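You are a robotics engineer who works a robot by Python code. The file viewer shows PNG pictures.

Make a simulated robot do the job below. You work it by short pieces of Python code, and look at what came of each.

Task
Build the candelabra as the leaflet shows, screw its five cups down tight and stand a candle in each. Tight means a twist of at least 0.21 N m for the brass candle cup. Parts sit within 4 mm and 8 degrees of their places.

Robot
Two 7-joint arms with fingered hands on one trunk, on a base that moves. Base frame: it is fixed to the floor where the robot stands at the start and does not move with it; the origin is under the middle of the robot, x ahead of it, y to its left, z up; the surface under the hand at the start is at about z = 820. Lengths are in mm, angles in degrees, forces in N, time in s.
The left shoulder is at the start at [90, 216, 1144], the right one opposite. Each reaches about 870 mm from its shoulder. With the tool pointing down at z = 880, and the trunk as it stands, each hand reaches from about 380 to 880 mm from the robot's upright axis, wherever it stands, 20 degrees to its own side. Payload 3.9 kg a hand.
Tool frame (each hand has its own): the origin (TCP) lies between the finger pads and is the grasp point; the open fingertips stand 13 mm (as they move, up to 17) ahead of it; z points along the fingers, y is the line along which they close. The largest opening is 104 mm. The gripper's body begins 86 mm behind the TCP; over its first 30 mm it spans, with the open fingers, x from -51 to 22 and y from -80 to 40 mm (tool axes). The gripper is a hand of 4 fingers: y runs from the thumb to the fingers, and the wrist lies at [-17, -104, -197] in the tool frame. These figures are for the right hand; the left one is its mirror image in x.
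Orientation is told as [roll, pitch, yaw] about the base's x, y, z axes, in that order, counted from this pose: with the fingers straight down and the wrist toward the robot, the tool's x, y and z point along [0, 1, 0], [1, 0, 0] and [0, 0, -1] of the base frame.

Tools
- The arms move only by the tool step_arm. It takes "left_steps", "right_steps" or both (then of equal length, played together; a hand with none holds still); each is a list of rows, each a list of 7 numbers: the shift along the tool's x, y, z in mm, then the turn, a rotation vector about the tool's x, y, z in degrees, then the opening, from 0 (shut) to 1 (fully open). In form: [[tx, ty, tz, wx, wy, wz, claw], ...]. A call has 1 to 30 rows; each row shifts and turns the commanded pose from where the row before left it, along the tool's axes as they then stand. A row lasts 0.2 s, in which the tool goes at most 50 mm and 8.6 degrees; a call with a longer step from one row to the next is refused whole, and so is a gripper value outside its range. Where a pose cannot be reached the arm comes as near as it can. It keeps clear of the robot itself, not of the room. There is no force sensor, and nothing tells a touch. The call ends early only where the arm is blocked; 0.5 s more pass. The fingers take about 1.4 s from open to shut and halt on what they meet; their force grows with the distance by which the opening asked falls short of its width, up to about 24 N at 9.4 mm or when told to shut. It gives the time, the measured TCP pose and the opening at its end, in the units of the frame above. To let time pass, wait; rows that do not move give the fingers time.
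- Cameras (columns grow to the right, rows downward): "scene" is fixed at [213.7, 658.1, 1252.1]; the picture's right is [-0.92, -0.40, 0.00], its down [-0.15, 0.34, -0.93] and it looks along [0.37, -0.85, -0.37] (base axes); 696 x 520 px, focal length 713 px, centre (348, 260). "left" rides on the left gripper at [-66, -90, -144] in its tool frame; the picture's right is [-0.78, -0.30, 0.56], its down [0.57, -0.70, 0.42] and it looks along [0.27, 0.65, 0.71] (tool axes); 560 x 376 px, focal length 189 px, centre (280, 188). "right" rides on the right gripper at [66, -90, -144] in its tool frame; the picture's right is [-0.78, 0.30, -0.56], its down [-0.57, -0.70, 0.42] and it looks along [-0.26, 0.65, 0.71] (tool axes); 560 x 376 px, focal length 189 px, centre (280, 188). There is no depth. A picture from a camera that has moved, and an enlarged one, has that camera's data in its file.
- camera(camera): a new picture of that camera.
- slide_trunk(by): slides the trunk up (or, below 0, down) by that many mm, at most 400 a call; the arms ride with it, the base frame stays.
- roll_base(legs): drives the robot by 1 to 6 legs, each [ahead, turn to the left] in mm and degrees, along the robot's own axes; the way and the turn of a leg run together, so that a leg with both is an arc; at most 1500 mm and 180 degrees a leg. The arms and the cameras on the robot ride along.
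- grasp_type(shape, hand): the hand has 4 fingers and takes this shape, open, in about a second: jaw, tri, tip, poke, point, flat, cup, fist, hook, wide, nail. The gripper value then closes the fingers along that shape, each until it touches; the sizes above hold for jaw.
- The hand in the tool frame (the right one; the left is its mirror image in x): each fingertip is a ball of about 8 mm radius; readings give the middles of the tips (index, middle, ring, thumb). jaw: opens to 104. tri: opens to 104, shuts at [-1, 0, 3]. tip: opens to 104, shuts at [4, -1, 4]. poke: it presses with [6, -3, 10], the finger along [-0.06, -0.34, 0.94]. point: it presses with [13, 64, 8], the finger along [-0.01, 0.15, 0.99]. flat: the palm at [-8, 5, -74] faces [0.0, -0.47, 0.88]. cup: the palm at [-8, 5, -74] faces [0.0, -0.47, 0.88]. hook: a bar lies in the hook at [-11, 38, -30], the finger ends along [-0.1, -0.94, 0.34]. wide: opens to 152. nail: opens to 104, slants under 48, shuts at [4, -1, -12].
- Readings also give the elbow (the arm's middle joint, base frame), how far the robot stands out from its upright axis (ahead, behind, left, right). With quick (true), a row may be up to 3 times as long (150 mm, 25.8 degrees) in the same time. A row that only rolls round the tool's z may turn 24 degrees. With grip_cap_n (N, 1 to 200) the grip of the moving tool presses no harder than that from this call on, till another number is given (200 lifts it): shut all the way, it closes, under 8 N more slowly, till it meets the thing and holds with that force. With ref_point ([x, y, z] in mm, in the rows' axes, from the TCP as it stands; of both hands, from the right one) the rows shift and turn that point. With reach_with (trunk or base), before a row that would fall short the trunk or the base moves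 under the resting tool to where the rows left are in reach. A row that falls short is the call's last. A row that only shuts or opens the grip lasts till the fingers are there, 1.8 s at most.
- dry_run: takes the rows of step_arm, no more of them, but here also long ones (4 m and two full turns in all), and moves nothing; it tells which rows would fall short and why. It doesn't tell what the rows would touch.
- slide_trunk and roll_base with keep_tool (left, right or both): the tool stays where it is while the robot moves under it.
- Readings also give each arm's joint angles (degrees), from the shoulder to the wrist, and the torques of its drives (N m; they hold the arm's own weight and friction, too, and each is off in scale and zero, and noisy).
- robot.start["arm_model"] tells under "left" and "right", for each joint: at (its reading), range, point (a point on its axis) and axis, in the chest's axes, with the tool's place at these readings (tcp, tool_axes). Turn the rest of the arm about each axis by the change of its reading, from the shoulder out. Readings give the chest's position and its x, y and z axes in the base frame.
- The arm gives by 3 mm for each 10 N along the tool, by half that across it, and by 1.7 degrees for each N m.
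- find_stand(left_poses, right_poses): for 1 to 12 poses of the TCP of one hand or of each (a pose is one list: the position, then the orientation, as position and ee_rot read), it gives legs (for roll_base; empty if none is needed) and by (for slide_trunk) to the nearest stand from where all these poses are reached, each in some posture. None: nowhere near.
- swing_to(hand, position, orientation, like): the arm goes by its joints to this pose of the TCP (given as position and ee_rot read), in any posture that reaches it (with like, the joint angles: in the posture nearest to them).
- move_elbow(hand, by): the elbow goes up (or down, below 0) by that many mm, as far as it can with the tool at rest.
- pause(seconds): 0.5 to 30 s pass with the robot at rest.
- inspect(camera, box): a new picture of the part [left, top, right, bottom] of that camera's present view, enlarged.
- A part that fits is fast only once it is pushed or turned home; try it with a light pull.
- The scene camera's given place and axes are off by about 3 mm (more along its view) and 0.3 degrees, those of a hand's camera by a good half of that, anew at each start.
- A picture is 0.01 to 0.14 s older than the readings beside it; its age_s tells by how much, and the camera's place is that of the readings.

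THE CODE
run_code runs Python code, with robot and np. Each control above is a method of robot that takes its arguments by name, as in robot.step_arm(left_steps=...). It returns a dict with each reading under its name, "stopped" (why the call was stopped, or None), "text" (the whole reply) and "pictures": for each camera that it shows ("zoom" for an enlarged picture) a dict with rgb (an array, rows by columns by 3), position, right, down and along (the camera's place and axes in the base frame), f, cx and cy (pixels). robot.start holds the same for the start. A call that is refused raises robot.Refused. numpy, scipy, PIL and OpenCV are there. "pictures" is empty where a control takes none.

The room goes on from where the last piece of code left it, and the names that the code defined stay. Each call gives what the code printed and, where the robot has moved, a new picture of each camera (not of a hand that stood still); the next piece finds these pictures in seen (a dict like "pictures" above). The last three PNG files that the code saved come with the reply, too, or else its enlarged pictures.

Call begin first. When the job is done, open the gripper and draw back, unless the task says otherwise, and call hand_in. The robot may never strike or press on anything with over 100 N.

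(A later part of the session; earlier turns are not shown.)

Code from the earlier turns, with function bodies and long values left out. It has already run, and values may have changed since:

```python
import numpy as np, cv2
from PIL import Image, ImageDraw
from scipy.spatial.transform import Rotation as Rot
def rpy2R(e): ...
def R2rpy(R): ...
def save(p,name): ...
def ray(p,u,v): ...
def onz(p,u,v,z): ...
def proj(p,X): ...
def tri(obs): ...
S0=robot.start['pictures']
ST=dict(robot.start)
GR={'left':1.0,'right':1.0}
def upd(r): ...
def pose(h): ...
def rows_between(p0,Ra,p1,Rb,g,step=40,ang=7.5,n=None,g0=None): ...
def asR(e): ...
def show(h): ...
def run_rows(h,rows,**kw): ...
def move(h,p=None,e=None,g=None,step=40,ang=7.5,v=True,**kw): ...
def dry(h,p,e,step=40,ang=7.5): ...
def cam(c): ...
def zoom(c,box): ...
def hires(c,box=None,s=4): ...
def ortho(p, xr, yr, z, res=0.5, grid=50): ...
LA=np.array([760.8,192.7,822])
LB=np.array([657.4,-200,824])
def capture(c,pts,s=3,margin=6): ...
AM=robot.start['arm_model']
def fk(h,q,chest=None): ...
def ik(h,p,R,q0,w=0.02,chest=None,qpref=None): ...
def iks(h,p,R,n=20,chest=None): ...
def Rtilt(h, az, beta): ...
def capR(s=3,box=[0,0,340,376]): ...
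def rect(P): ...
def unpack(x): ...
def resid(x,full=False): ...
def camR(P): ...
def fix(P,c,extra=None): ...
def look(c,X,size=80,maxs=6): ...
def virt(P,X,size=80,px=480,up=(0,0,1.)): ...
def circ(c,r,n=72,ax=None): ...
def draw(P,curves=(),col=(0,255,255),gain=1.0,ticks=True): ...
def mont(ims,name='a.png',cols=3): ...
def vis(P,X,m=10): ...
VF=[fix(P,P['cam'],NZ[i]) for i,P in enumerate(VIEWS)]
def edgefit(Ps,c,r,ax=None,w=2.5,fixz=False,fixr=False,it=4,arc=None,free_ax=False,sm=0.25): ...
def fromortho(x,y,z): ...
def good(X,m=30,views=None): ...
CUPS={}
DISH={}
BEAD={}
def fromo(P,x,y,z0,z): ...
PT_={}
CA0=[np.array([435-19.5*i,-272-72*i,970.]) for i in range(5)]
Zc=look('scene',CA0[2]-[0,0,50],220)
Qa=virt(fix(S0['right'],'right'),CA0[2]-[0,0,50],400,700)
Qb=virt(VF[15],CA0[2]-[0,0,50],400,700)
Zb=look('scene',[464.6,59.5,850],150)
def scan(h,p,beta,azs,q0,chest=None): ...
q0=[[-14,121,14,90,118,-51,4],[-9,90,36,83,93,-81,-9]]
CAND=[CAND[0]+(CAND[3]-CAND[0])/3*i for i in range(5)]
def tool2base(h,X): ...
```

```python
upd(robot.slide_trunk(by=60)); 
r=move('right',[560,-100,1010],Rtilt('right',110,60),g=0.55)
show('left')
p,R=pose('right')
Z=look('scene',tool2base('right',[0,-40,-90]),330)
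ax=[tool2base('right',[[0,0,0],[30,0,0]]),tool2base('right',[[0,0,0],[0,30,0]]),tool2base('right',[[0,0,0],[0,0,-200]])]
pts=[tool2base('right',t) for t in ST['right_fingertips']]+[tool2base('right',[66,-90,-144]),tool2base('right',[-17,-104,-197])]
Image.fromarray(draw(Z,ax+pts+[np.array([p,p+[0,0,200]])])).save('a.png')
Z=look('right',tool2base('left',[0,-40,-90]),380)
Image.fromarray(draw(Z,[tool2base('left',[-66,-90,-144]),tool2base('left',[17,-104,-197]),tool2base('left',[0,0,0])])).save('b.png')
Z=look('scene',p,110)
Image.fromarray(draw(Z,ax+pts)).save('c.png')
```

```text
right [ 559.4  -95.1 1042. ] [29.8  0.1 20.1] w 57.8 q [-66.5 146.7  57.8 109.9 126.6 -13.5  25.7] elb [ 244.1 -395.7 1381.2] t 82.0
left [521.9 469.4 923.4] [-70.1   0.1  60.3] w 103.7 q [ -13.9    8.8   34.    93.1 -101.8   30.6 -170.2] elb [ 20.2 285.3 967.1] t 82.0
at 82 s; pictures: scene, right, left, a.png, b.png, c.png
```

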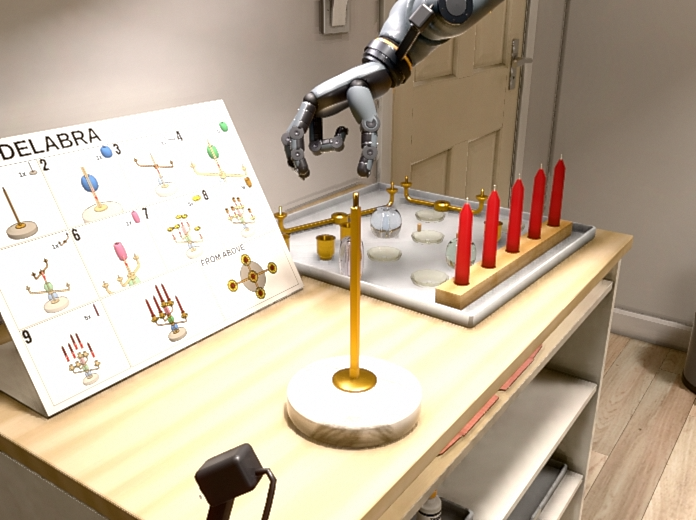

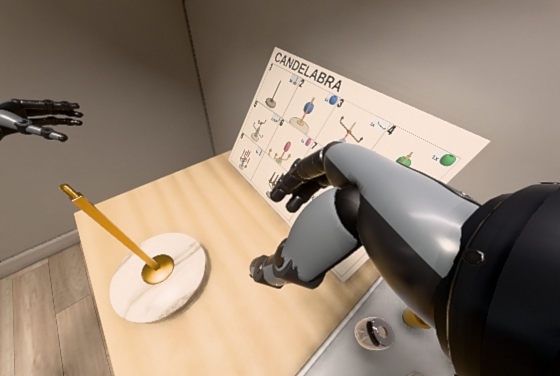

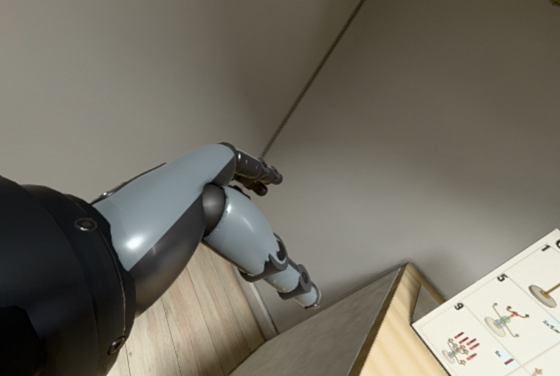

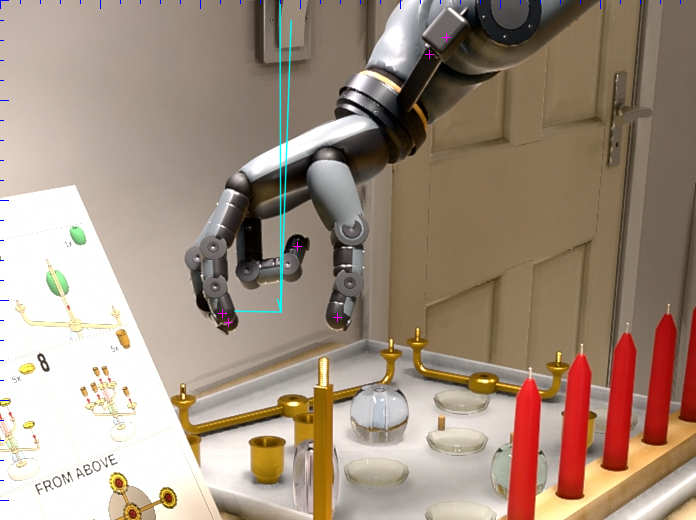

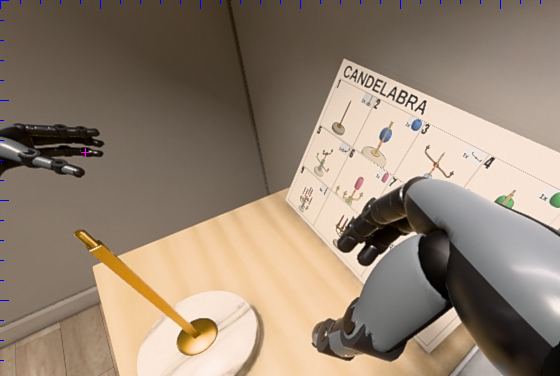

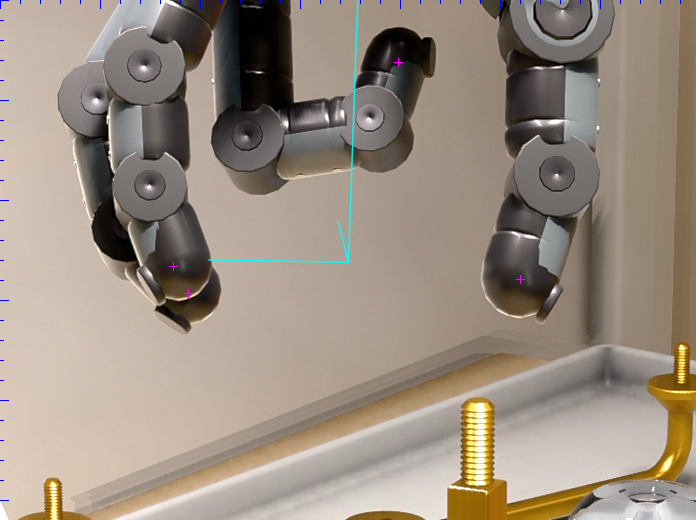

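```python
lib7=r'''
OBST={}
def segd(a,b,c,d):
    u=b-a;v=d-c;w=a-c;A=u@u+1e-9;B=u@v;C=v@v+1e-9;D=u@w;E=v@w;den=A*C-B*B
    s=np.clip((B*E-C*D)/den,0,1) if den>1e-6 else 0
    t=np.clip((B*s+E)/C,0,1);s=np.clip((B*t-D)/A,0,1);t=np.clip((B*s+E)/C,0,1)
    return np.linalg.norm(a+s*u-c-t*v)
def caps(h,q,p=None,R=None,w=None,fingers=False):
    a,b,pts,_=fk(h,q)
    if p is None: p,R=a,b
    m=np.array([1 if h=='right' else -1,1,1]);T=lambda x:R@(np.array(x,float)*m)+p
    W=T([-17,-104,-197])
    L=[('upper',pts[1],pts[3],62),('fore',pts[3],W,50),('wrist',W,T([-17,-50,-125]),42),('cam',T([68,-92,-150]),T([25,-70,-125]),20),
       ('palm',T([-14,-45,-115]),T([-14,15,-85]),34)]
    if fingers:
        y=w/2+8
        L+=[('thumb',T([0,-y,2]),T([0,-y-12,-45]),11),('thumb2',T([0,-y-12,-45]),T([5,-30,-90]),15),('index',T([10,y,3]),T([12,y+12,-35]),10),('index2',T([12,y+12,-35]),T([12,28,-80]),10),
            ('middle',T([-11,y,3]),T([-11,y+14,-35]),10),('middle2',T([-11,y+14,-35]),T([-11,30,-80]),10),('ring',T([-32,25,-32]),T([-30,-5,-38]),10),('ring2',T([-32,25,-32]),T([-35,28,-80]),10)]
    return L
def clearance(h,q,p=None,R=None,w=None,fingers=False,skip=()):
    out=[]
    for n,a,b,r in caps(h,q,p,R,w,fingers):
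        for k,(c,d,rr) in OBST.items():
            if k in skip: continue
            out.append((segd(a,b,np.array(c,float),np.array(d,float))-r-rr,n,k))
        for t in np.linspace(0,1,8):
            X=a+(b-a)*t
            if X[0]+r>366+0.165*X[1] and -760<X[1]<330 and n in('upper','fore','wrist','cam','palm'): out.append((X[2]-r-835,n,'table'))
    return sorted(out)[0]
def check(h,p,e,fingers=False,skip=(),n=8,w=None):
    p0,Ra=pose(h);Rb=asR(e);rv=Rot.from_matrix(Ra.T@Rb).as_rotvec();q=np.array(ST[h+'_joint angles']);res=[]
    for t in np.linspace(0,1,n+1)[1:]:
        pp=p0+(np.array(p)-p0)*t;RR=Ra@Rot.from_rotvec(rv*t).as_matrix()
        q,er=ik(h,pp,RR,q,w=0.05);res.append(clearance(h,q,pp,RR,w or GR[h]*104,fingers,skip)+(round(t,2),))
    return min(res)
def now_clear(h,fingers=False,skip=()):
    return clearance(h,np.array(ST[h+'_joint angles']),*pose(h),ST[h+'_grip_width'],fingers,skip)
def err(h,p,R):
    p0,Ra=pose(h);return np.array(p)-p0,np.degrees(Rot.from_matrix(asR(R)@Ra.T).as_rotvec())
class Halt(Exception): pass
def go(h,p=None,e=None,g=None,step=35,ang=7,tol=None,minc=15,fingers=False,skip=(),v=True,**kw):
    p0,Ra=pose(h);p=p0 if p is None else np.array(p,float);R=Ra if e is None else asR(e)
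    if np.linalg.norm(p-p0)>8 or np.linalg.norm(err(h,p,R)[1])>3:
        t=dry(h,p,R,step,ang)
        if not t.startswith('every'): raise Halt(t)
        if minc is not None:
            c=check(h,p,R,fingers,skip)
            if c[0]<minc: raise Halt('clearance %s'%(c,))
    r=move(h,p,R,g,step,ang,v=False,**kw)
    d,a=err(h,p,R)
    if r['stopped'] or np.linalg.norm(d)>8: show(h);raise Halt(r['text'][:400])
    if tol:
        for i in range(4):
            d,a=err(h,p,R)
            if np.abs(d).max()<tol and np.abs(a).max()<0.35: break
            move(h,p,R,v=False)
    if v: show(h);print('   err',*err(h,p,R),'clear',now_clear(h,fingers,skip))
    return r
def grip(h,g,cap=None,n=1):
    GR[h]=g;kw={} if cap is None else {'grip_cap_n':cap}
    upd(robot.step_arm(**{h+'_steps':[[0,0,0,0,0,0,g]]*n},**kw));print('width',ST[h+'_grip_width'],ST[h+'_fingertips'])
def tool2base(h,X):
    p,R=pose(h);return np.array(X,float)@R.T+p
def base2tool(h,X):
    p,R=pose(h);return (np.array(X,float)-p)@R
UP=np.array([0,0,1.])
'''
open('lib7.py','w').write(lib7); exec(lib7)
for i,c_ in enumerate(CAND): OBST['cand%d'%i]=(c_*[1,1,0]+[0,0,840],c_,11)
OBST['stem']=([464.6,59.5,850],[464.6,59.5,1060],6)
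LT=[LA,LB,np.array([790,-230,1090.]),LA+np.array([790,-230,1090.])-LB]
for i,t in enumerate(np.linspace(0,1,12)): OBST['leaf%d'%i]=(LT[0]+(LT[1]-LT[0])*t,LT[3]+(LT[2]-LT[3])*t,4)
upd(robot.move_elbow(hand='right',by=-200));show('right');print(now_clear('right'))
Rb=Rtilt('right',80,62)
go('right',BEAD['blue']+[0,0,170],Rb,g=0.75)
```

```text
right [ 559.5  -95.2 1041.9] [29.8  0.1 20.1] w 57.3 q [-66.4 146.8  57.8 109.9 126.5 -13.5  25.8] elb [ 243.5 -397.9 1385.2] t 82.4
(np.float64(160.9240199502933), 'palm', 'leaf10')
Traceback (most recent call last):
  File "code29", line 76, in <module>
    go('right',BEAD['blue']+[0,0,170],Rb,g=0.75)
    ~~^^^^^^^^^^^^^^^^^^^^^^^^^^^^^^^^^^^^^^^^^^
Halt: right hand would fall short: row 9, 10, 11 (row 9: joint 1, 5 at its end (1 is at the shoulder); short by 12.0 mm and 1.0 degrees; another posture of the arm reaches the last pose; with reach_with the robot looks for a place from which the rows are in reach)
right fingertips at the last pose, as now bent (base frame): [[660.0, -453.0, 1022.0], [656.0, -471.0, 1012.0], [606.0, -508.0, 1054.0], [586.0, -450.0, 1018.0]]
at 82 s; pictures: scene
```

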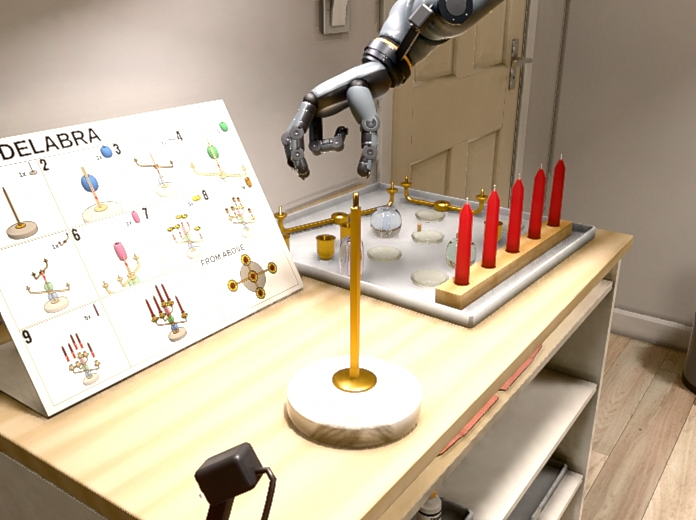

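```python
go('right',[560,-250,1220],Rtilt('right',95,62))
q,e=ik('right',np.array([580,-420,1200.]),Rb,np.array([20,45,3,90,60,-70,30.]),w=0.05);print(q,e)
r=upd(robot.swing_to(hand='right',position=[580,-420,1200],orientation=list(R2rpy(Rb)),like=list(q)));show('right');print(r['text'][:200])
```

```text
right [ 557.8 -250.  1218.9] [28.1 -0.1  5. ] w 57.8 q [-42.1 120.1  54.5 110.2 123.3 -43.4  33.8] elb [ 123.9 -468.3 1381.9] t 84.8
   err [2.2 0.  1.1] [-0.11  0.09 -0.  ] clear (np.float64(260.74041938554006), 'palm', 'leaf11')
[ 24.82  59.38  18.33 101.77  72.59 -90.68  33.21] 0.02099861685254652
right [ 580.7 -420.5 1199.5] [27.9 -0.2 -9.9] w 57.8 q [ 15.9  81.7   9.9 101.7  91.7 -71.   35.9] elb [ 139.  -505.1 1220.4] t 87.2
time: 87.2
left_position: [521.8, 469.1, 923.8]
left_ee_rot: [-70.1, 0.1, 60.3]
left_grip_width: 103.7
left_shape: jaw
left_fingertips: [[-12.2, 58.9, 3.2], [10.5, 60.2, 4.2], [35.5, 60.0, 0.1], [0.1,
at 87 s; pictures: scene, right
```

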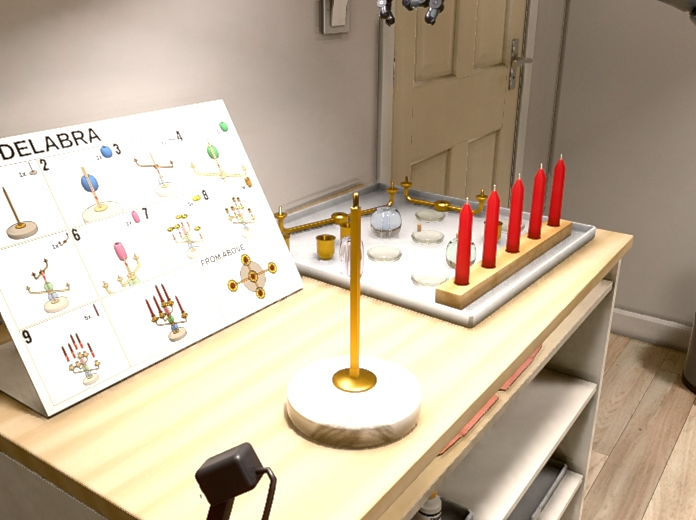

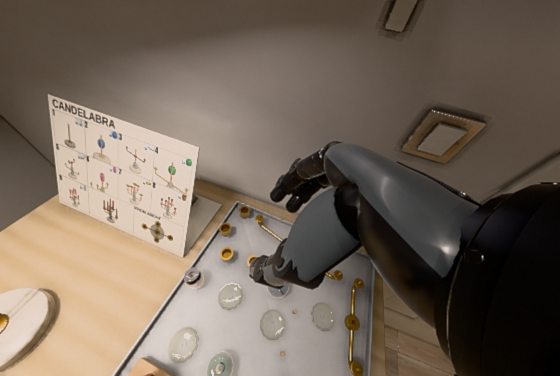

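```python
def tcp_for(X,R,off): return np.array(X,float)-R@np.array(off,float)
OFF=np.array([-0.3,0,3.2])
pg=tcp_for(BEAD['blue'],Rb,OFF)
go('right',pg+[0,0,120],Rb,g=0.75)
go('right',pg+[0,0,50],Rb,tol=0.8)
def beadcurves(c,r,h): return [circ(c,r),circ(np.array(c)+[0,0,h/2],6.75)]
def two(X,size,curves=(),name='a.png',cams=('scene','right'),px=560,gain=1.0):
    Qs=[virt(look(c,X,size*1.1),X,size,px) for c in cams]
    mont([draw(Q,curves,gain=gain) for Q in Qs],name,3);return Qs
Q=two(BEAD['blue']+[0,0,20],150,beadcurves(BEAD['blue'],28,49))
```

```text
right [ 621.7 -456.5  975.3] [ 28.2   0.  -10.1] w 80.0 q [ 14.3  64.   -5.4  86.1  80.9 -54.6  18.6] elb [ 153.2 -478.2 1130.6] t 89.2
   err [ 1.05 -2.93 -0.22] [-0.2   0.03  0.1 ] clear (np.float64(108.66907226118815), 'fore', 'cand3')
right [ 622.5 -459.9  904.5] [ 28.1  -0.2 -10. ] w 80.0 q [ 14.7  58.   -8.8  79.   79.4 -49.6  11.6] elb [ 158.9 -460.7 1102.6] t 91.0
   err [0.25 0.47 0.58] [-0.06  0.21 -0.  ] clear (np.float64(55.35093600348529), 'fore', 'cand3')
at 91 s; pictures: scene, right, a.png
```

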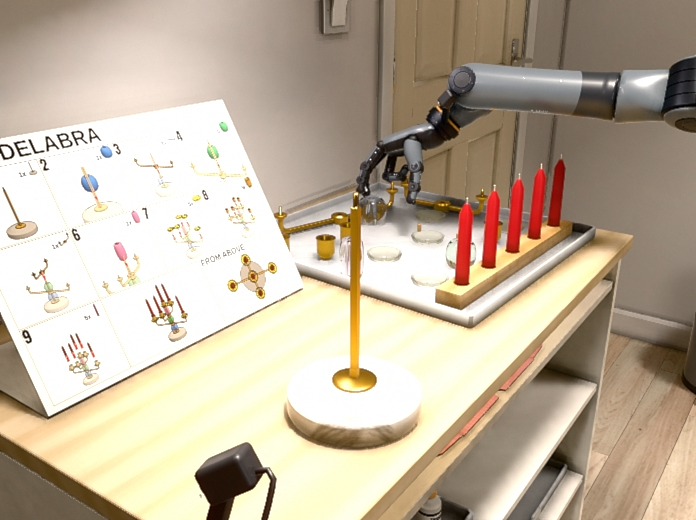

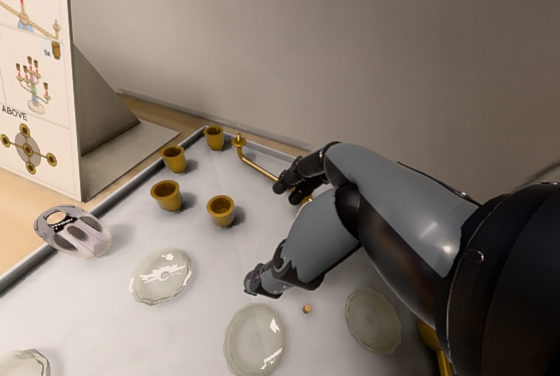

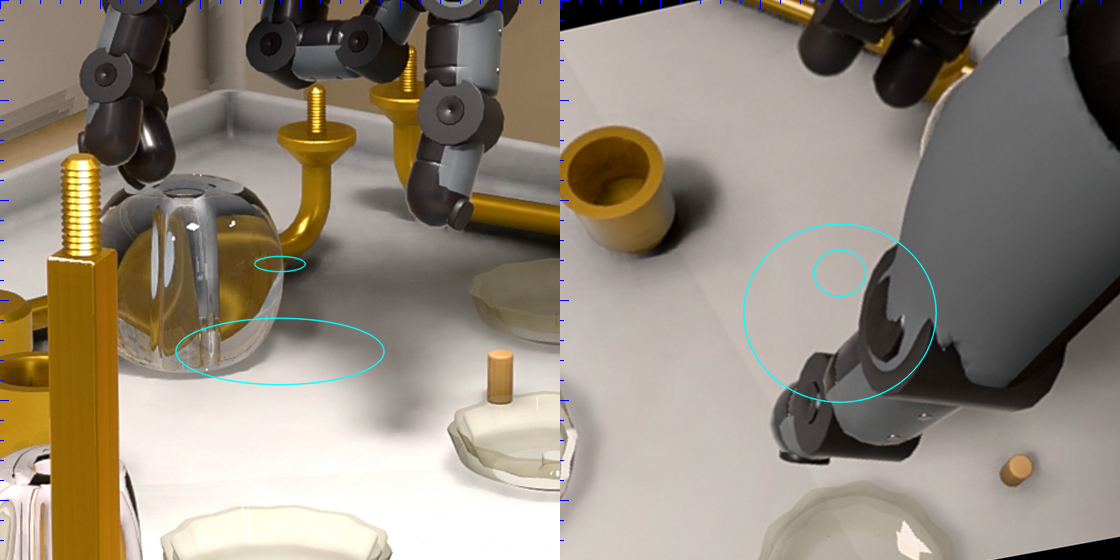

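```python
go('right',pg+[0,0,170],Rb)
go('right',[560,-600,1060],[5,0,0])
Pa=fix(hires('right',[0,60,330,376],3),'right')
ortho(Pa,(380,860),(-720,-220),843,0.5).save('a.png')
Z=look('scene',[660,-500,850],200)
Image.fromarray(draw(Z,[circ(c_,16.3) for c_ in CUPS.values()]+[circ(PT_[k],12) for k in PT_]+[circ(c_,4) for c_ in DISH.values()])).save('b.png')
```

```text
right [ 622.9 -460.  1023.2] [ 28.1  -0.2 -10.1] w 80.0 q [ 16.1  66.7  -3.1  87.6  82.1 -58.5  20.6] elb [ 155.7 -482.2 1146.7] t 92.4
   err [-0.15  0.57  1.88] [-0.06  0.21  0.1 ] clear (np.float64(143.6077974870869), 'fore', 'cand4')
right [ 560.5 -599.8 1061.5] [ 5.   0.1 -0.1] w 80.0 q [ 12.   77.7   3.5  80.3  84.5 -66.4  -6.2] elb [ 130.5 -504.  1198.1] t 93.8
   err [-0.5 -0.2 -1.5] [-0.  -0.1  0.1] clear (np.float64(201.81079160212715), 'fore', 'cand4')
at 94 s; pictures: scene, right, a.png, b.png
```

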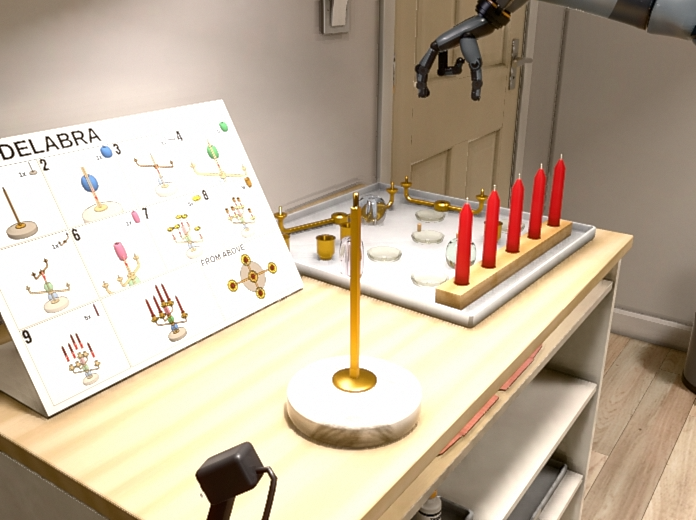

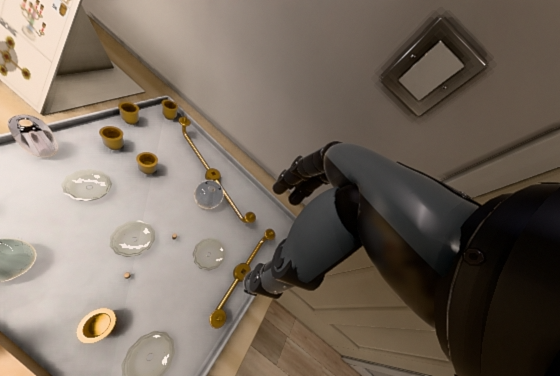

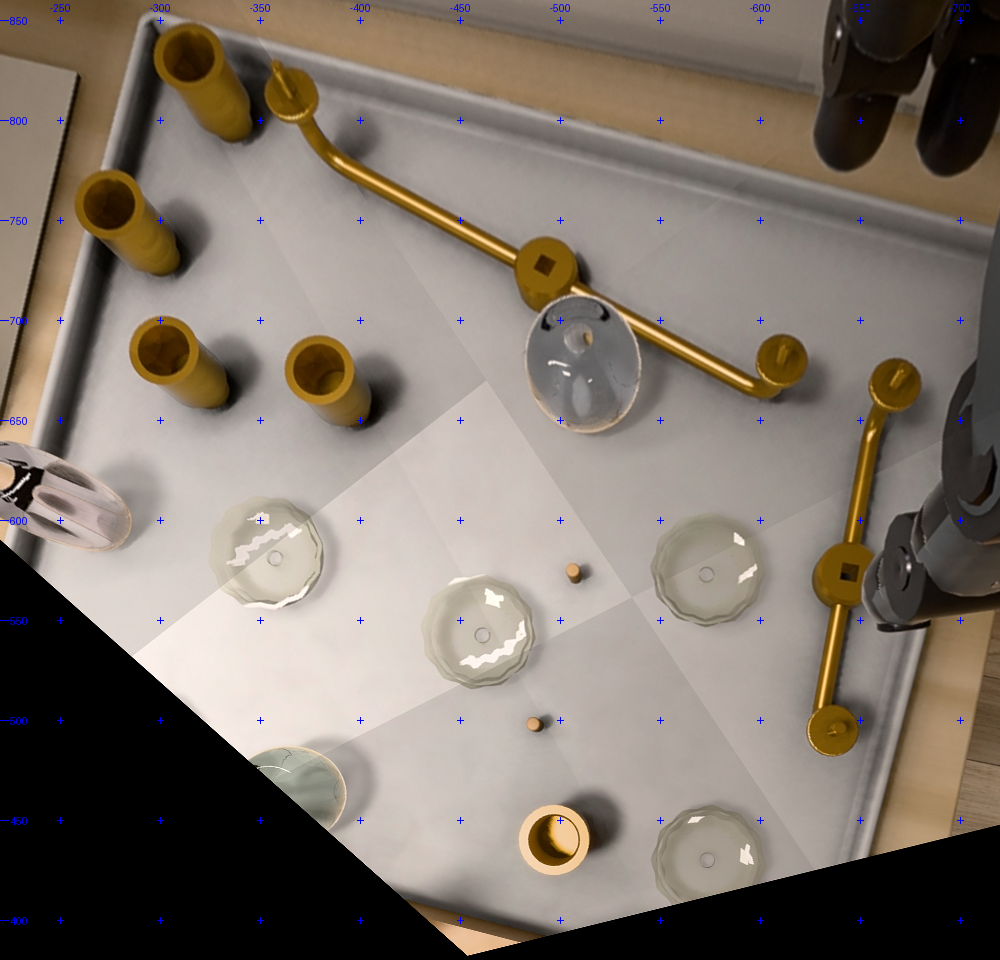

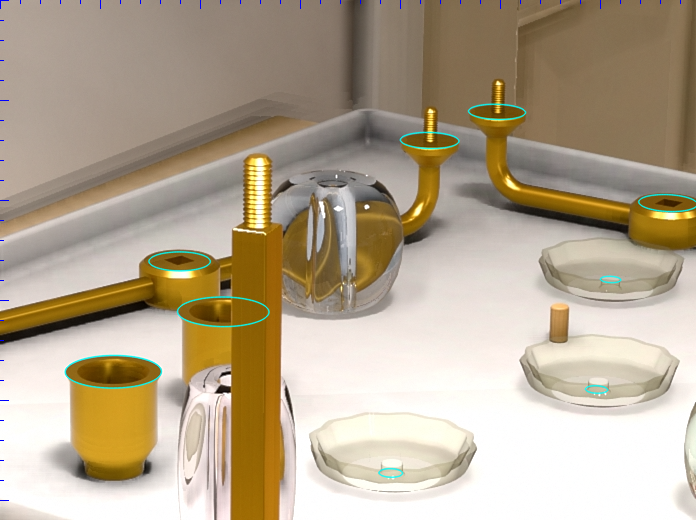

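```python
def beadfit(Ps,c,r,h,w=4,ax=None,it=5,show_=False):
    "fit the outline of a barrel bead (body of revolution) by its silhouette"
    pass
c0=np.array([672,-513,852.])
Qs=[virt(look('scene',c0,100),c0,90,400),virt(look('right',c0,100),c0,90,400)]
mont([draw(Q,[c0]) for Q in Qs],'a.png')
```

```text
at 94 s; pictures: a.png
```

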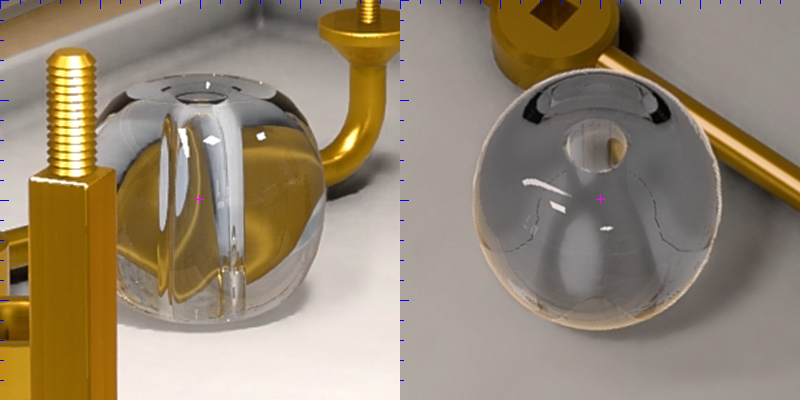

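```python
X,e=tri([(Qs[0],202,198.5),(Qs[1],197,199)]);print(X,e)
BEAD['blue']=np.array([X[0],X[1],852.])
Rb=Rtilt('right',-20,62)
pg=tcp_for(BEAD['blue'],Rb,OFF)
go('right',pg+[0,0,150],Rb,g=0.75)
go('right',pg+[0,0,55],Rb,tol=0.8,step=20)
Q=two(BEAD['blue']+[0,0,20],150,beadcurves(BEAD['blue'],28,49))
```

```text
[ 671.49 -512.41  852.71] [0.22 0.22]
right [ 670.8 -511.1 1005.3] [  28.     0.  -109.8] w 80.0 q [ 37.6  44.7 -23.8  72.8   7.7 -96.5 128.4] elb [ 265.3 -400.3 1104.9] t 97.6
   err [-0.47 -0.88 -0.33] [ 0.  -0.  -0.2] clear (np.float64(97.43223706240087), 'fore', 'cand2')
right [ 672.2 -512.   909.8] [  28.2    0.3 -110.1] w 80.0 q [ 34.6  40.  -27.8  63.5   4.9 -85.9 134.8] elb [ 257.9 -376.7 1076.5] t 101.5
   err [-1.87  0.02  0.17] [-0.21  0.29  0.1 ] clear (np.float64(52.39708776680081), 'fore', 'cand2')
at 102 s; pictures: scene, right, a.png
```

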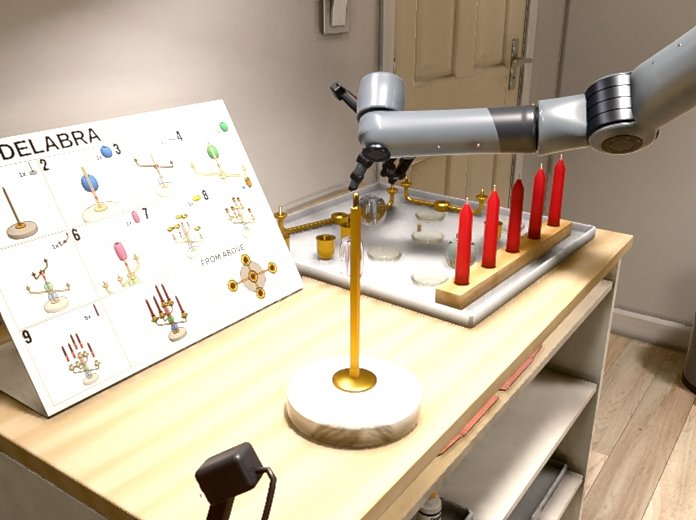

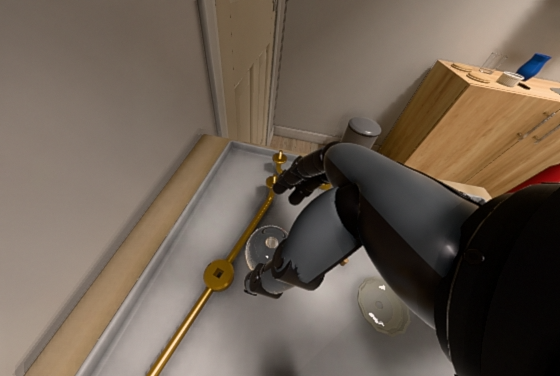

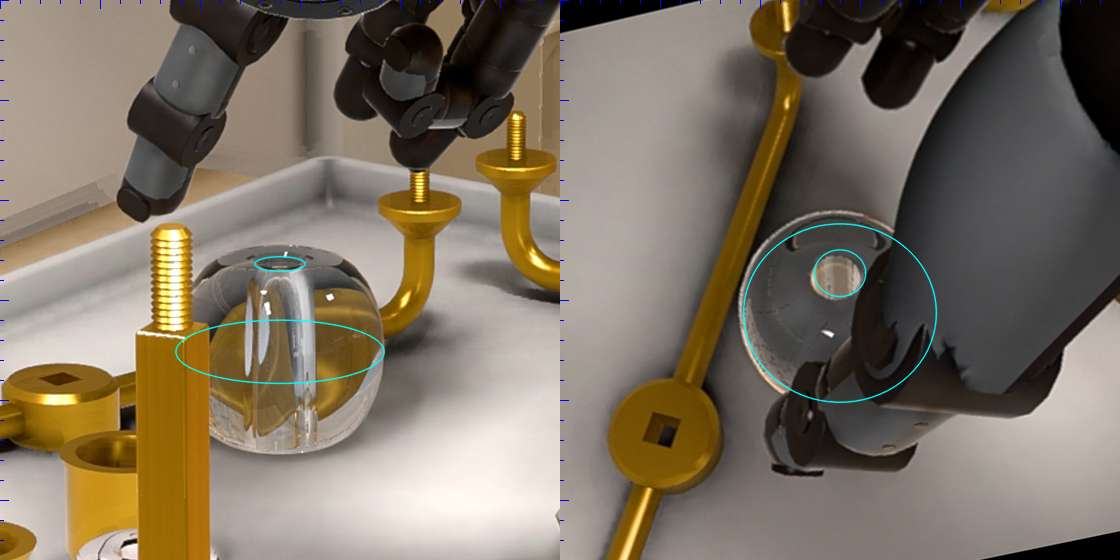

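```python
def nudge(h,d,rot=(0,0,0),n=1,ref=None,**kw):
    p,R=pose(h);row=list(R.T@np.array(d,float)/n)+list(R.T@np.array(rot,float)/n)+[GR[h]]
    if ref is not None: kw['ref_point']=[float(a) for a in R.T@(np.array(ref)-p)]
    return upd(robot.step_arm(**{h+'_steps':[[float(a) for a in row]]*n},**kw))
p0,R0_=pose('right');cum=np.zeros(3)
for d in [[0,0,0]]+[[-.5,0,0]]*6+[[.5,0,0]]*6+[[0,.5,0]]*4+[[0,-.5,0]]*4+[[0,0,.5]]*4+[[0,0,-.5]]*4+[[0,0,0]]:
    t=ST['time'];nudge('right',d);cum+=d
    e_=err('right',p0,R0_);print(cum,-e_[0],-e_[1],round(ST['time']-t,1))
```

```text
[0. 0. 0.] [0.1 0.1 0.1] [-0. -0. -0.] 0.3
[-0.5  0.   0. ] [0.1 0.1 0.1] [-0. -0. -0.] 0.3
[-1.  0.  0.] [-1.9  0.4  0.6] [-0. -0. -0.] 0.4
[-1.5  0.   0. ] [-1.8  0.4  1. ] [-0. -0. -0.] 0.5
[-2.  0.  0.] [-4.8  1.   0.6] [-0.09  0.03 -0.1 ] 0.5
[-2.5  0.   0. ] [-4.5  1.   0.8] [-0. -0. -0.] 0.4
[-3.  0.  0.] [-4.7  0.9  0.7] [-0. -0. -0.] 0.3
[-2.5  0.   0. ] [-4.7  0.9  0.6] [-0. -0. -0.] 0.3
[-2.  0.  0.] [-4.7  0.9  0.6] [-0. -0. -0.] 0.3
[-1.5  0.   0. ] [-1.   2.1  0.9] [-0. -0. -0.] 0.4
[-1.  0.  0.] [-1.1  2.2  0.9] [-0. -0. -0.] 0.3
[-0.5  0.   0. ] [-0.4  0.7  0.2] [-0. -0. -0.] 0.5
[0. 0. 0.] [-1.1 -0.6  0.2] [-0. -0. -0.] 0.5
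[0.  0.5 0. ] [-1.1  1.2  0.8] [-0. -0. -0.] 0.5
[0. 1. 0.] [-1.8  1.6 -0.1] [-0. -0. -0.] 0.5
[0.  1.5 0. ] [-1.8  1.6 -0.2] [-0. -0. -0.] 0.3
[0. 2. 0.] [-1.8  1.6 -0.2] [-0. -0. -0.] 0.3
[0.  1.5 0. ] [-1.1  2.7  1.3] [-0. -0. -0.] 0.4
[0. 1. 0.] [-1.1  1.7  1. ] [-0. -0. -0.] 0.4
[0.  0.5 0. ] [-1.   1.9  1.1] [-0. -0. -0.] 0.3
[0. 0. 0.] [-1.   1.9  1. ] [-0. -0. -0.] 0.3
[0.  0.  0.5] [-1.1  1.9  1. ] [-0. -0. -0.] 0.3
[0. 0. 1.] [-1.2 -0.8  1.6] [-0. -0. -0.] 0.7
[0.  0.  1.5] [-1.2 -0.7  1.8] [-0. -0. -0.] 0.2
[0. 0. 2.] [-0.  -0.3  2.1] [-0. -0. -0.] 0.4
[0.  0.  1.5] [-0.  -0.4  2.1] [-0. -0. -0.] 0.3
[0. 0. 1.] [-1.3 -0.2  0.5] [-0. -0. -0.] 0.5
[0.  0.  0.5] [-1.3 -0.1  0.5] [-0. -0. -0.] 0.3
[0. 0. 0.] [-1.9  1.4 -0.3] [-0. -0. -0.] 0.6
[0. 0. 0.] [-1.9  1.5  0.1] [-0. -0. -0.] 0.3
at 113 s; pictures: scene
```

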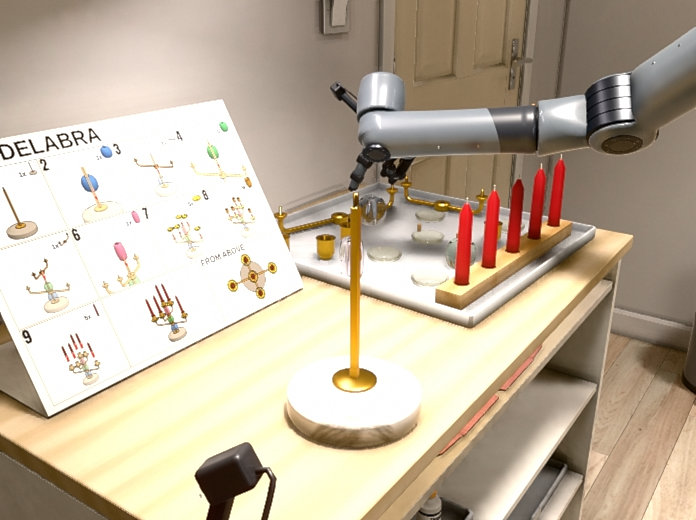

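```python
def track(A,B):
    a=cv2.cvtColor(A,cv2.COLOR_RGB2GRAY).astype(np.float32);b=cv2.cvtColor(B,cv2.COLOR_RGB2GRAY).astype(np.float32)
    return a,b
def match(A,B,uv,hw=40,sr=60):
    a,b=track(A,B);u,v=[int(x) for x in uv]
    T=a[v-hw:v+hw+1,u-hw:u+hw+1];S=b[v-hw-sr:v+hw+sr+1,u-hw-sr:u+hw+sr+1]
    m=cv2.matchTemplate(S,T,cv2.TM_CCOEFF_NORMED); j,i=np.unravel_index(m.argmax(),m.shape)
    i=min(max(i,1),m.shape[1]-2);j=min(max(j,1),m.shape[0]-2)
    di=0.5*(m[j,i-1]-m[j,i+1])/(m[j,i-1]-2*m[j,i]+m[j,i+1]);dj=0.5*(m[j-1,i]-m[j+1,i])/(m[j-1,i]-2*m[j,i]+m[j+1,i])
    return np.array([i+di-sr,j+dj-sr]),m[j,i]
th=tool2base('right',[0,-55,-20]);b=fix(cam('scene'),'scene');u,v=proj(b,th);boxS=[u-58,v-43.3,u+58,v+43.4]
b=fix(cam('right'),'right');u,v=proj(b,PT_['hubL']);boxR=[u-46.7,v-31.3,u+46.7,v+31.4]
A1=fix(zoom('scene',boxS),'scene');A2=fix(zoom('right',boxR),'right')
p0,R0_=pose('right');cum=np.zeros(3)
for d in [[-.5,0,0]]*6+[[.5,0,0]]*6+[[0,.5,0]]*3+[[0,-.5,0]]*3:
    nudge('right',d);cum+=d;dp=pose('right')[0]-p0
    B1=zoom('scene',boxS);B2=zoom('right',boxR)
    m1,_=match(A1['rgb'],B1['rgb'],(348,260));m2,_=match(A2['rgb'],B2['rgb'],(280,188))
    o1=[(A1,348+m1[0],260+m1[1])]
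    # solve the hand's shift from both pictures
    J1=np.array([proj(A1,th+e)-proj(A1,th) for e in np.eye(3)]).T;J2=-np.array([proj(A2,PT_['hubL']+e)-proj(A2,PT_['hubL']) for e in np.eye(3)]).T
    s_=np.linalg.lstsq(np.vstack([J1,J2]),np.r_[m1,m2],rcond=None)[0]
    print(cum,'read',dp,'seen',s_,'joints',ST['right_joint angles'])
Image.fromarray(A1['rgb']).save('a.png')
```

```text
[-0.5  0.   0. ] read [ 0.  -0.1  0. ] seen [ 0.04 -0.04  0.1 ] joints [34.5, 39.9, -27.6, 63.5, 4.7, -86.0, 134.7]
[-1.  0.  0.] read [ 0.4 -0.9 -0.5] seen [-0.75 -0.34  0.  ] joints [34.3, 40.0, -27.5, 63.8, 4.7, -86.0, 134.7]
[-1.5  0.   0. ] read [ 0.4 -1.  -0.5] seen [-0.81 -0.45 -0.03] joints [34.3, 40.0, -27.5, 63.8, 4.7, -86.0, 134.7]
[-2.  0.  0.] read [-1.8 -1.7 -0.2] seen [-1.9  -0.83 -0.31] joints [34.0, 40.1, -27.4, 64.1, 4.7, -86.1, 134.7]
[-2.5  0.   0. ] read [-1.9 -1.7 -0.2] seen [-2.03 -0.94 -0.29] joints [34.0, 40.1, -27.4, 64.1, 4.7, -86.1, 134.7]
[-3.  0.  0.] read [-1.2 -2.5  1.2] seen [-2.82 -1.45  0.18] joints [33.8, 40.2, -27.2, 64.5, 4.7, -86.3, 134.6]
[-2.5  0.   0. ] read [-1.7 -1.7 -0.9] seen [-2.11 -1.23  0.2 ] joints [34.0, 40.2, -27.3, 64.2, 4.7, -86.1, 134.6]
[-2.  0.  0.] read [-1.8 -1.8 -0.9] seen [-2.15 -1.3   0.16] joints [34.0, 40.2, -27.3, 64.2, 4.7, -86.1, 134.6]
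[-1.5  0.   0. ] read [-0.3 -0.1  0.7] seen [-1.01 -0.01  0.83] joints [34.2, 40.0, -27.4, 63.9, 4.6, -86.2, 134.6]
[-1.  0.  0.] read [ 0.  -1.8  0.5] seen [-0.53 -1.19  0.48] joints [34.4, 40.0, -27.4, 63.6, 4.7, -86.0, 134.5]
[-0.5  0.   0. ] read [ 1.8 -0.7 -0.5] seen [ 0.48 -0.95  0.38] joints [34.6, 39.9, -27.5, 63.2, 4.7, -85.9, 134.5]
[0. 0. 0.] read [ 1.8 -0.6 -0.5] seen [ 0.64 -0.76  0.38] joints [34.6, 39.9, -27.5, 63.2, 4.7, -85.9, 134.6]
[0.  0.5 0. ] read [ 1.3 -0.4  1.3] seen [0.39 0.23 0.24] joints [34.5, 39.8, -27.5, 63.4, 4.6, -86.0, 134.6]
[0. 1. 0.] read [0.4 0.6 0.1] seen [0.03 1.16 0.21] joints [34.4, 39.8, -27.5, 63.6, 4.5, -86.2, 134.7]
[0.  1.5 0. ] read [ 1.7  0.5 -0.3] seen [ 0.9   1.41 -0.01] joints [34.7, 39.6, -27.6, 63.3, 4.5, -86.0, 134.7]
[0. 1. 0.] read [ 1.7  0.6 -0.2] seen [0.97 1.6  0.06] joints [34.7, 39.6, -27.6, 63.3, 4.5, -86.1, 134.7]
[0.  0.5 0. ] read [ 1.8  0.7 -0.2] seen [ 1.02  1.63 -0.02] joints [34.7, 39.6, -27.6, 63.3, 4.5, -86.1, 134.7]
[0. 0. 0.] read [ 2.2  0.2 -0.2] seen [0.71 0.41 0.  ] joints [34.6, 39.7, -27.5, 63.3, 4.6, -85.9, 134.6]
at 121 s; pictures: scene, a.png
```

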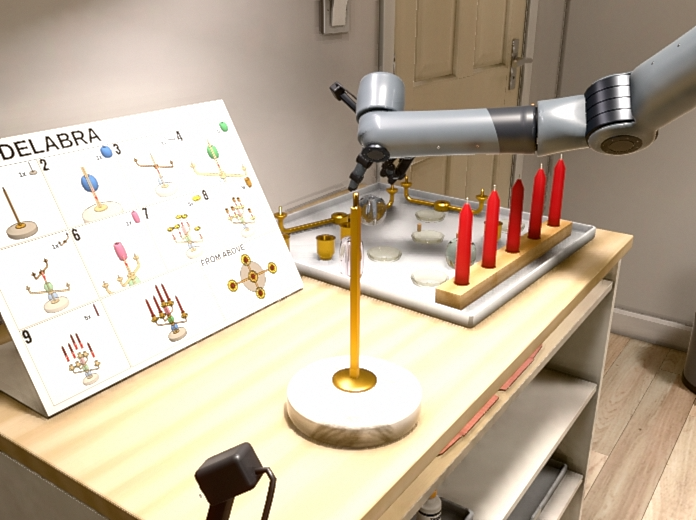

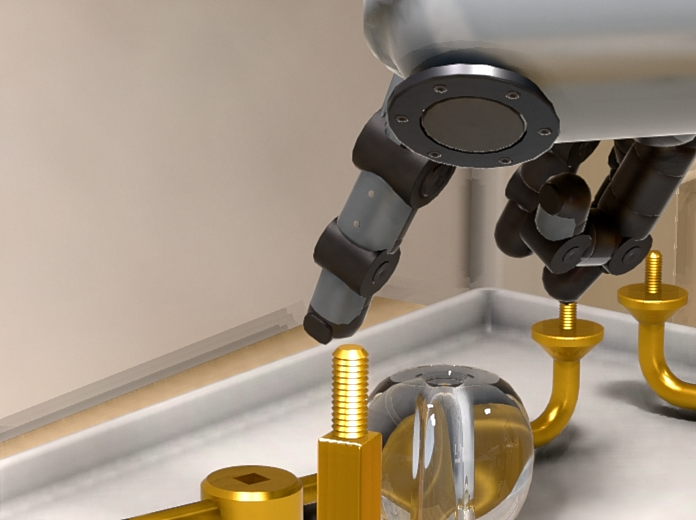

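```python
lib8=r'''
def nudge(h,d,rot=(0,0,0),n=1,ref=None,**kw):
    p,R=pose(h);row=list(R.T@np.array(d,float)/n)+list(R.T@np.array(rot,float)/n)+[GR[h]]
    if np.any(np.array(rot)!=0) and n>1:
        rows=rows_between(p,R,p+np.array(d,float),Rot.from_rotvec(np.radians(rot)).as_matrix()@R,GR[h],n=n)
    else: rows=[[float(a) for a in row]]*n
    if ref is not None: kw['ref_point']=[float(a) for a in R.T@(np.array(ref)-p)]
    return upd(robot.step_arm(**{h+'_steps':rows},**kw))
def go(h,p=None,e=None,g=None,step=35,ang=7,tol=None,minc=15,fingers=False,skip=(),v=True,**kw):
    p0,Ra=pose(h);p=p0 if p is None else np.array(p,float);R=Ra if e is None else asR(e)
    if np.linalg.norm(p-p0)>8 or np.linalg.norm(err(h,p,R)[1])>3:
        t=dry(h,p,R,step,ang)
        if not t.startswith('every'): raise Halt(t)
        if minc is not None:
            c=check(h,p,R,fingers,skip)
            if c[0]<minc: raise Halt('clearance %s'%(c,))
    r=move(h,p,R,g,step,ang,v=False,**kw)
    d,a=err(h,p,R)
    if r['stopped'] or np.linalg.norm(d)>8: show(h);raise Halt(r['text'][:400])
    if tol:
        for k in [0.7,0.5]:
            d,a=err(h,p,R)
            if np.abs(d).max()<tol and np.abs(a).max()<0.35: break
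            nudge(h,d*k,a*k)
    if v:
        d,a=err(h,p,R);c=now_clear(h,fingers,skip)
        print(h,np.array(ST[h+'_position']),'err',d.round(1),a.round(1),'w',ST[h+'_grip_width'],'q',np.round(ST[h+'_joint angles']).astype(int),'clear %.0f %s %s'%c)
    return r
def two(X,size,curves=(),name='a.png',cams=('scene','right'),px=560,gain=1.0):
    Qs=[virt(look(c,X,size*1.1),X,size,px) for c in cams]
    mont([draw(Q,curves,gain=gain) for Q in Qs],name,3);return Qs
def tcp_for(X,R,off): return np.array(X,float)-R@np.array(off,float)
'''
open('lib8.py','w').write(lib8); exec(lib8)
go('right',pg,Rb,tol=0.9,step=12,minc=8)
Q=two(BEAD['blue'],120,beadcurves(BEAD['blue'],28,49)+[tool2base('right',OFF)],'a.png')
```

```text
right [ 669.4 -511.1  854.6] err [ 0.9 -0.9  0.4] [-0.1  0.1 -0.2] w 80.0 q [ 35  37 -31  55   4 -79 138] clear 28 fore cand1
at 123 s; pictures: scene, right, a.png
```

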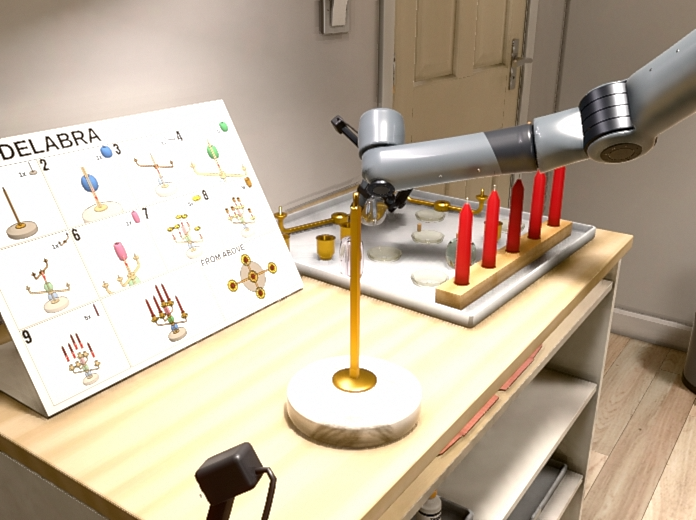

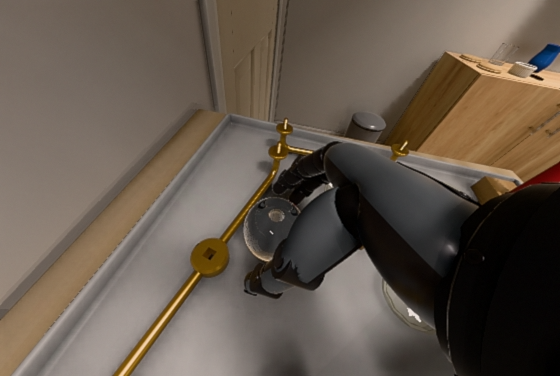

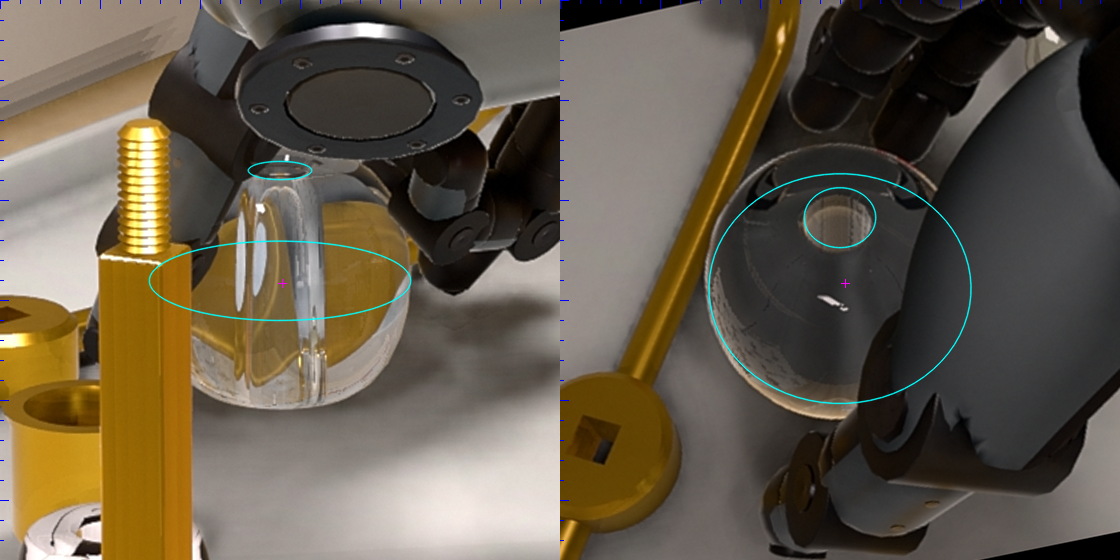

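```python
nudge('right',[0.9,-0.3,0])
grip('right',0.6,cap=7)
grip('right',0.0,cap=7)
grip('right',0.0,cap=18,n=2)
Q=two(BEAD['blue'],120,beadcurves(BEAD['blue'],28,49)+[tool2base('right',OFF)],'a.png')
go('right',pose('right')[0]+[0,0,30],step=8)
c_=tool2base('right',OFF)
Q=two(c_,120,beadcurves(c_,28,49)+[c_],'b.png')
```

```text
width 60.1 [[9.0, 38.3, 4.6], [-10.6, 36.8, 3.9], [-29.9, -7.1, -54.8], [0.3, -36.3, 3.8]]
width 46.8 [[10.6, 30.9, 3.5], [-11.2, 30.1, 3.8], [-30.6, -7.8, -58.0], [-0.1, -34.1, 3.1]]
width 44.6 [[8.7, 30.1, 4.3], [-11.2, 30.1, 3.8], [-29.8, -5.8, -62.5], [0.9, -33.3, 2.9]]
right [ 670.7 -512.5  886.1] err [ 0.4 -0.7 -1. ] [0. 0. 0.] w 43.6 q [ 34  39 -29  60   4 -83 136] clear 40 fore cand2
at 129 s; pictures: scene, right, a.png, b.png
```

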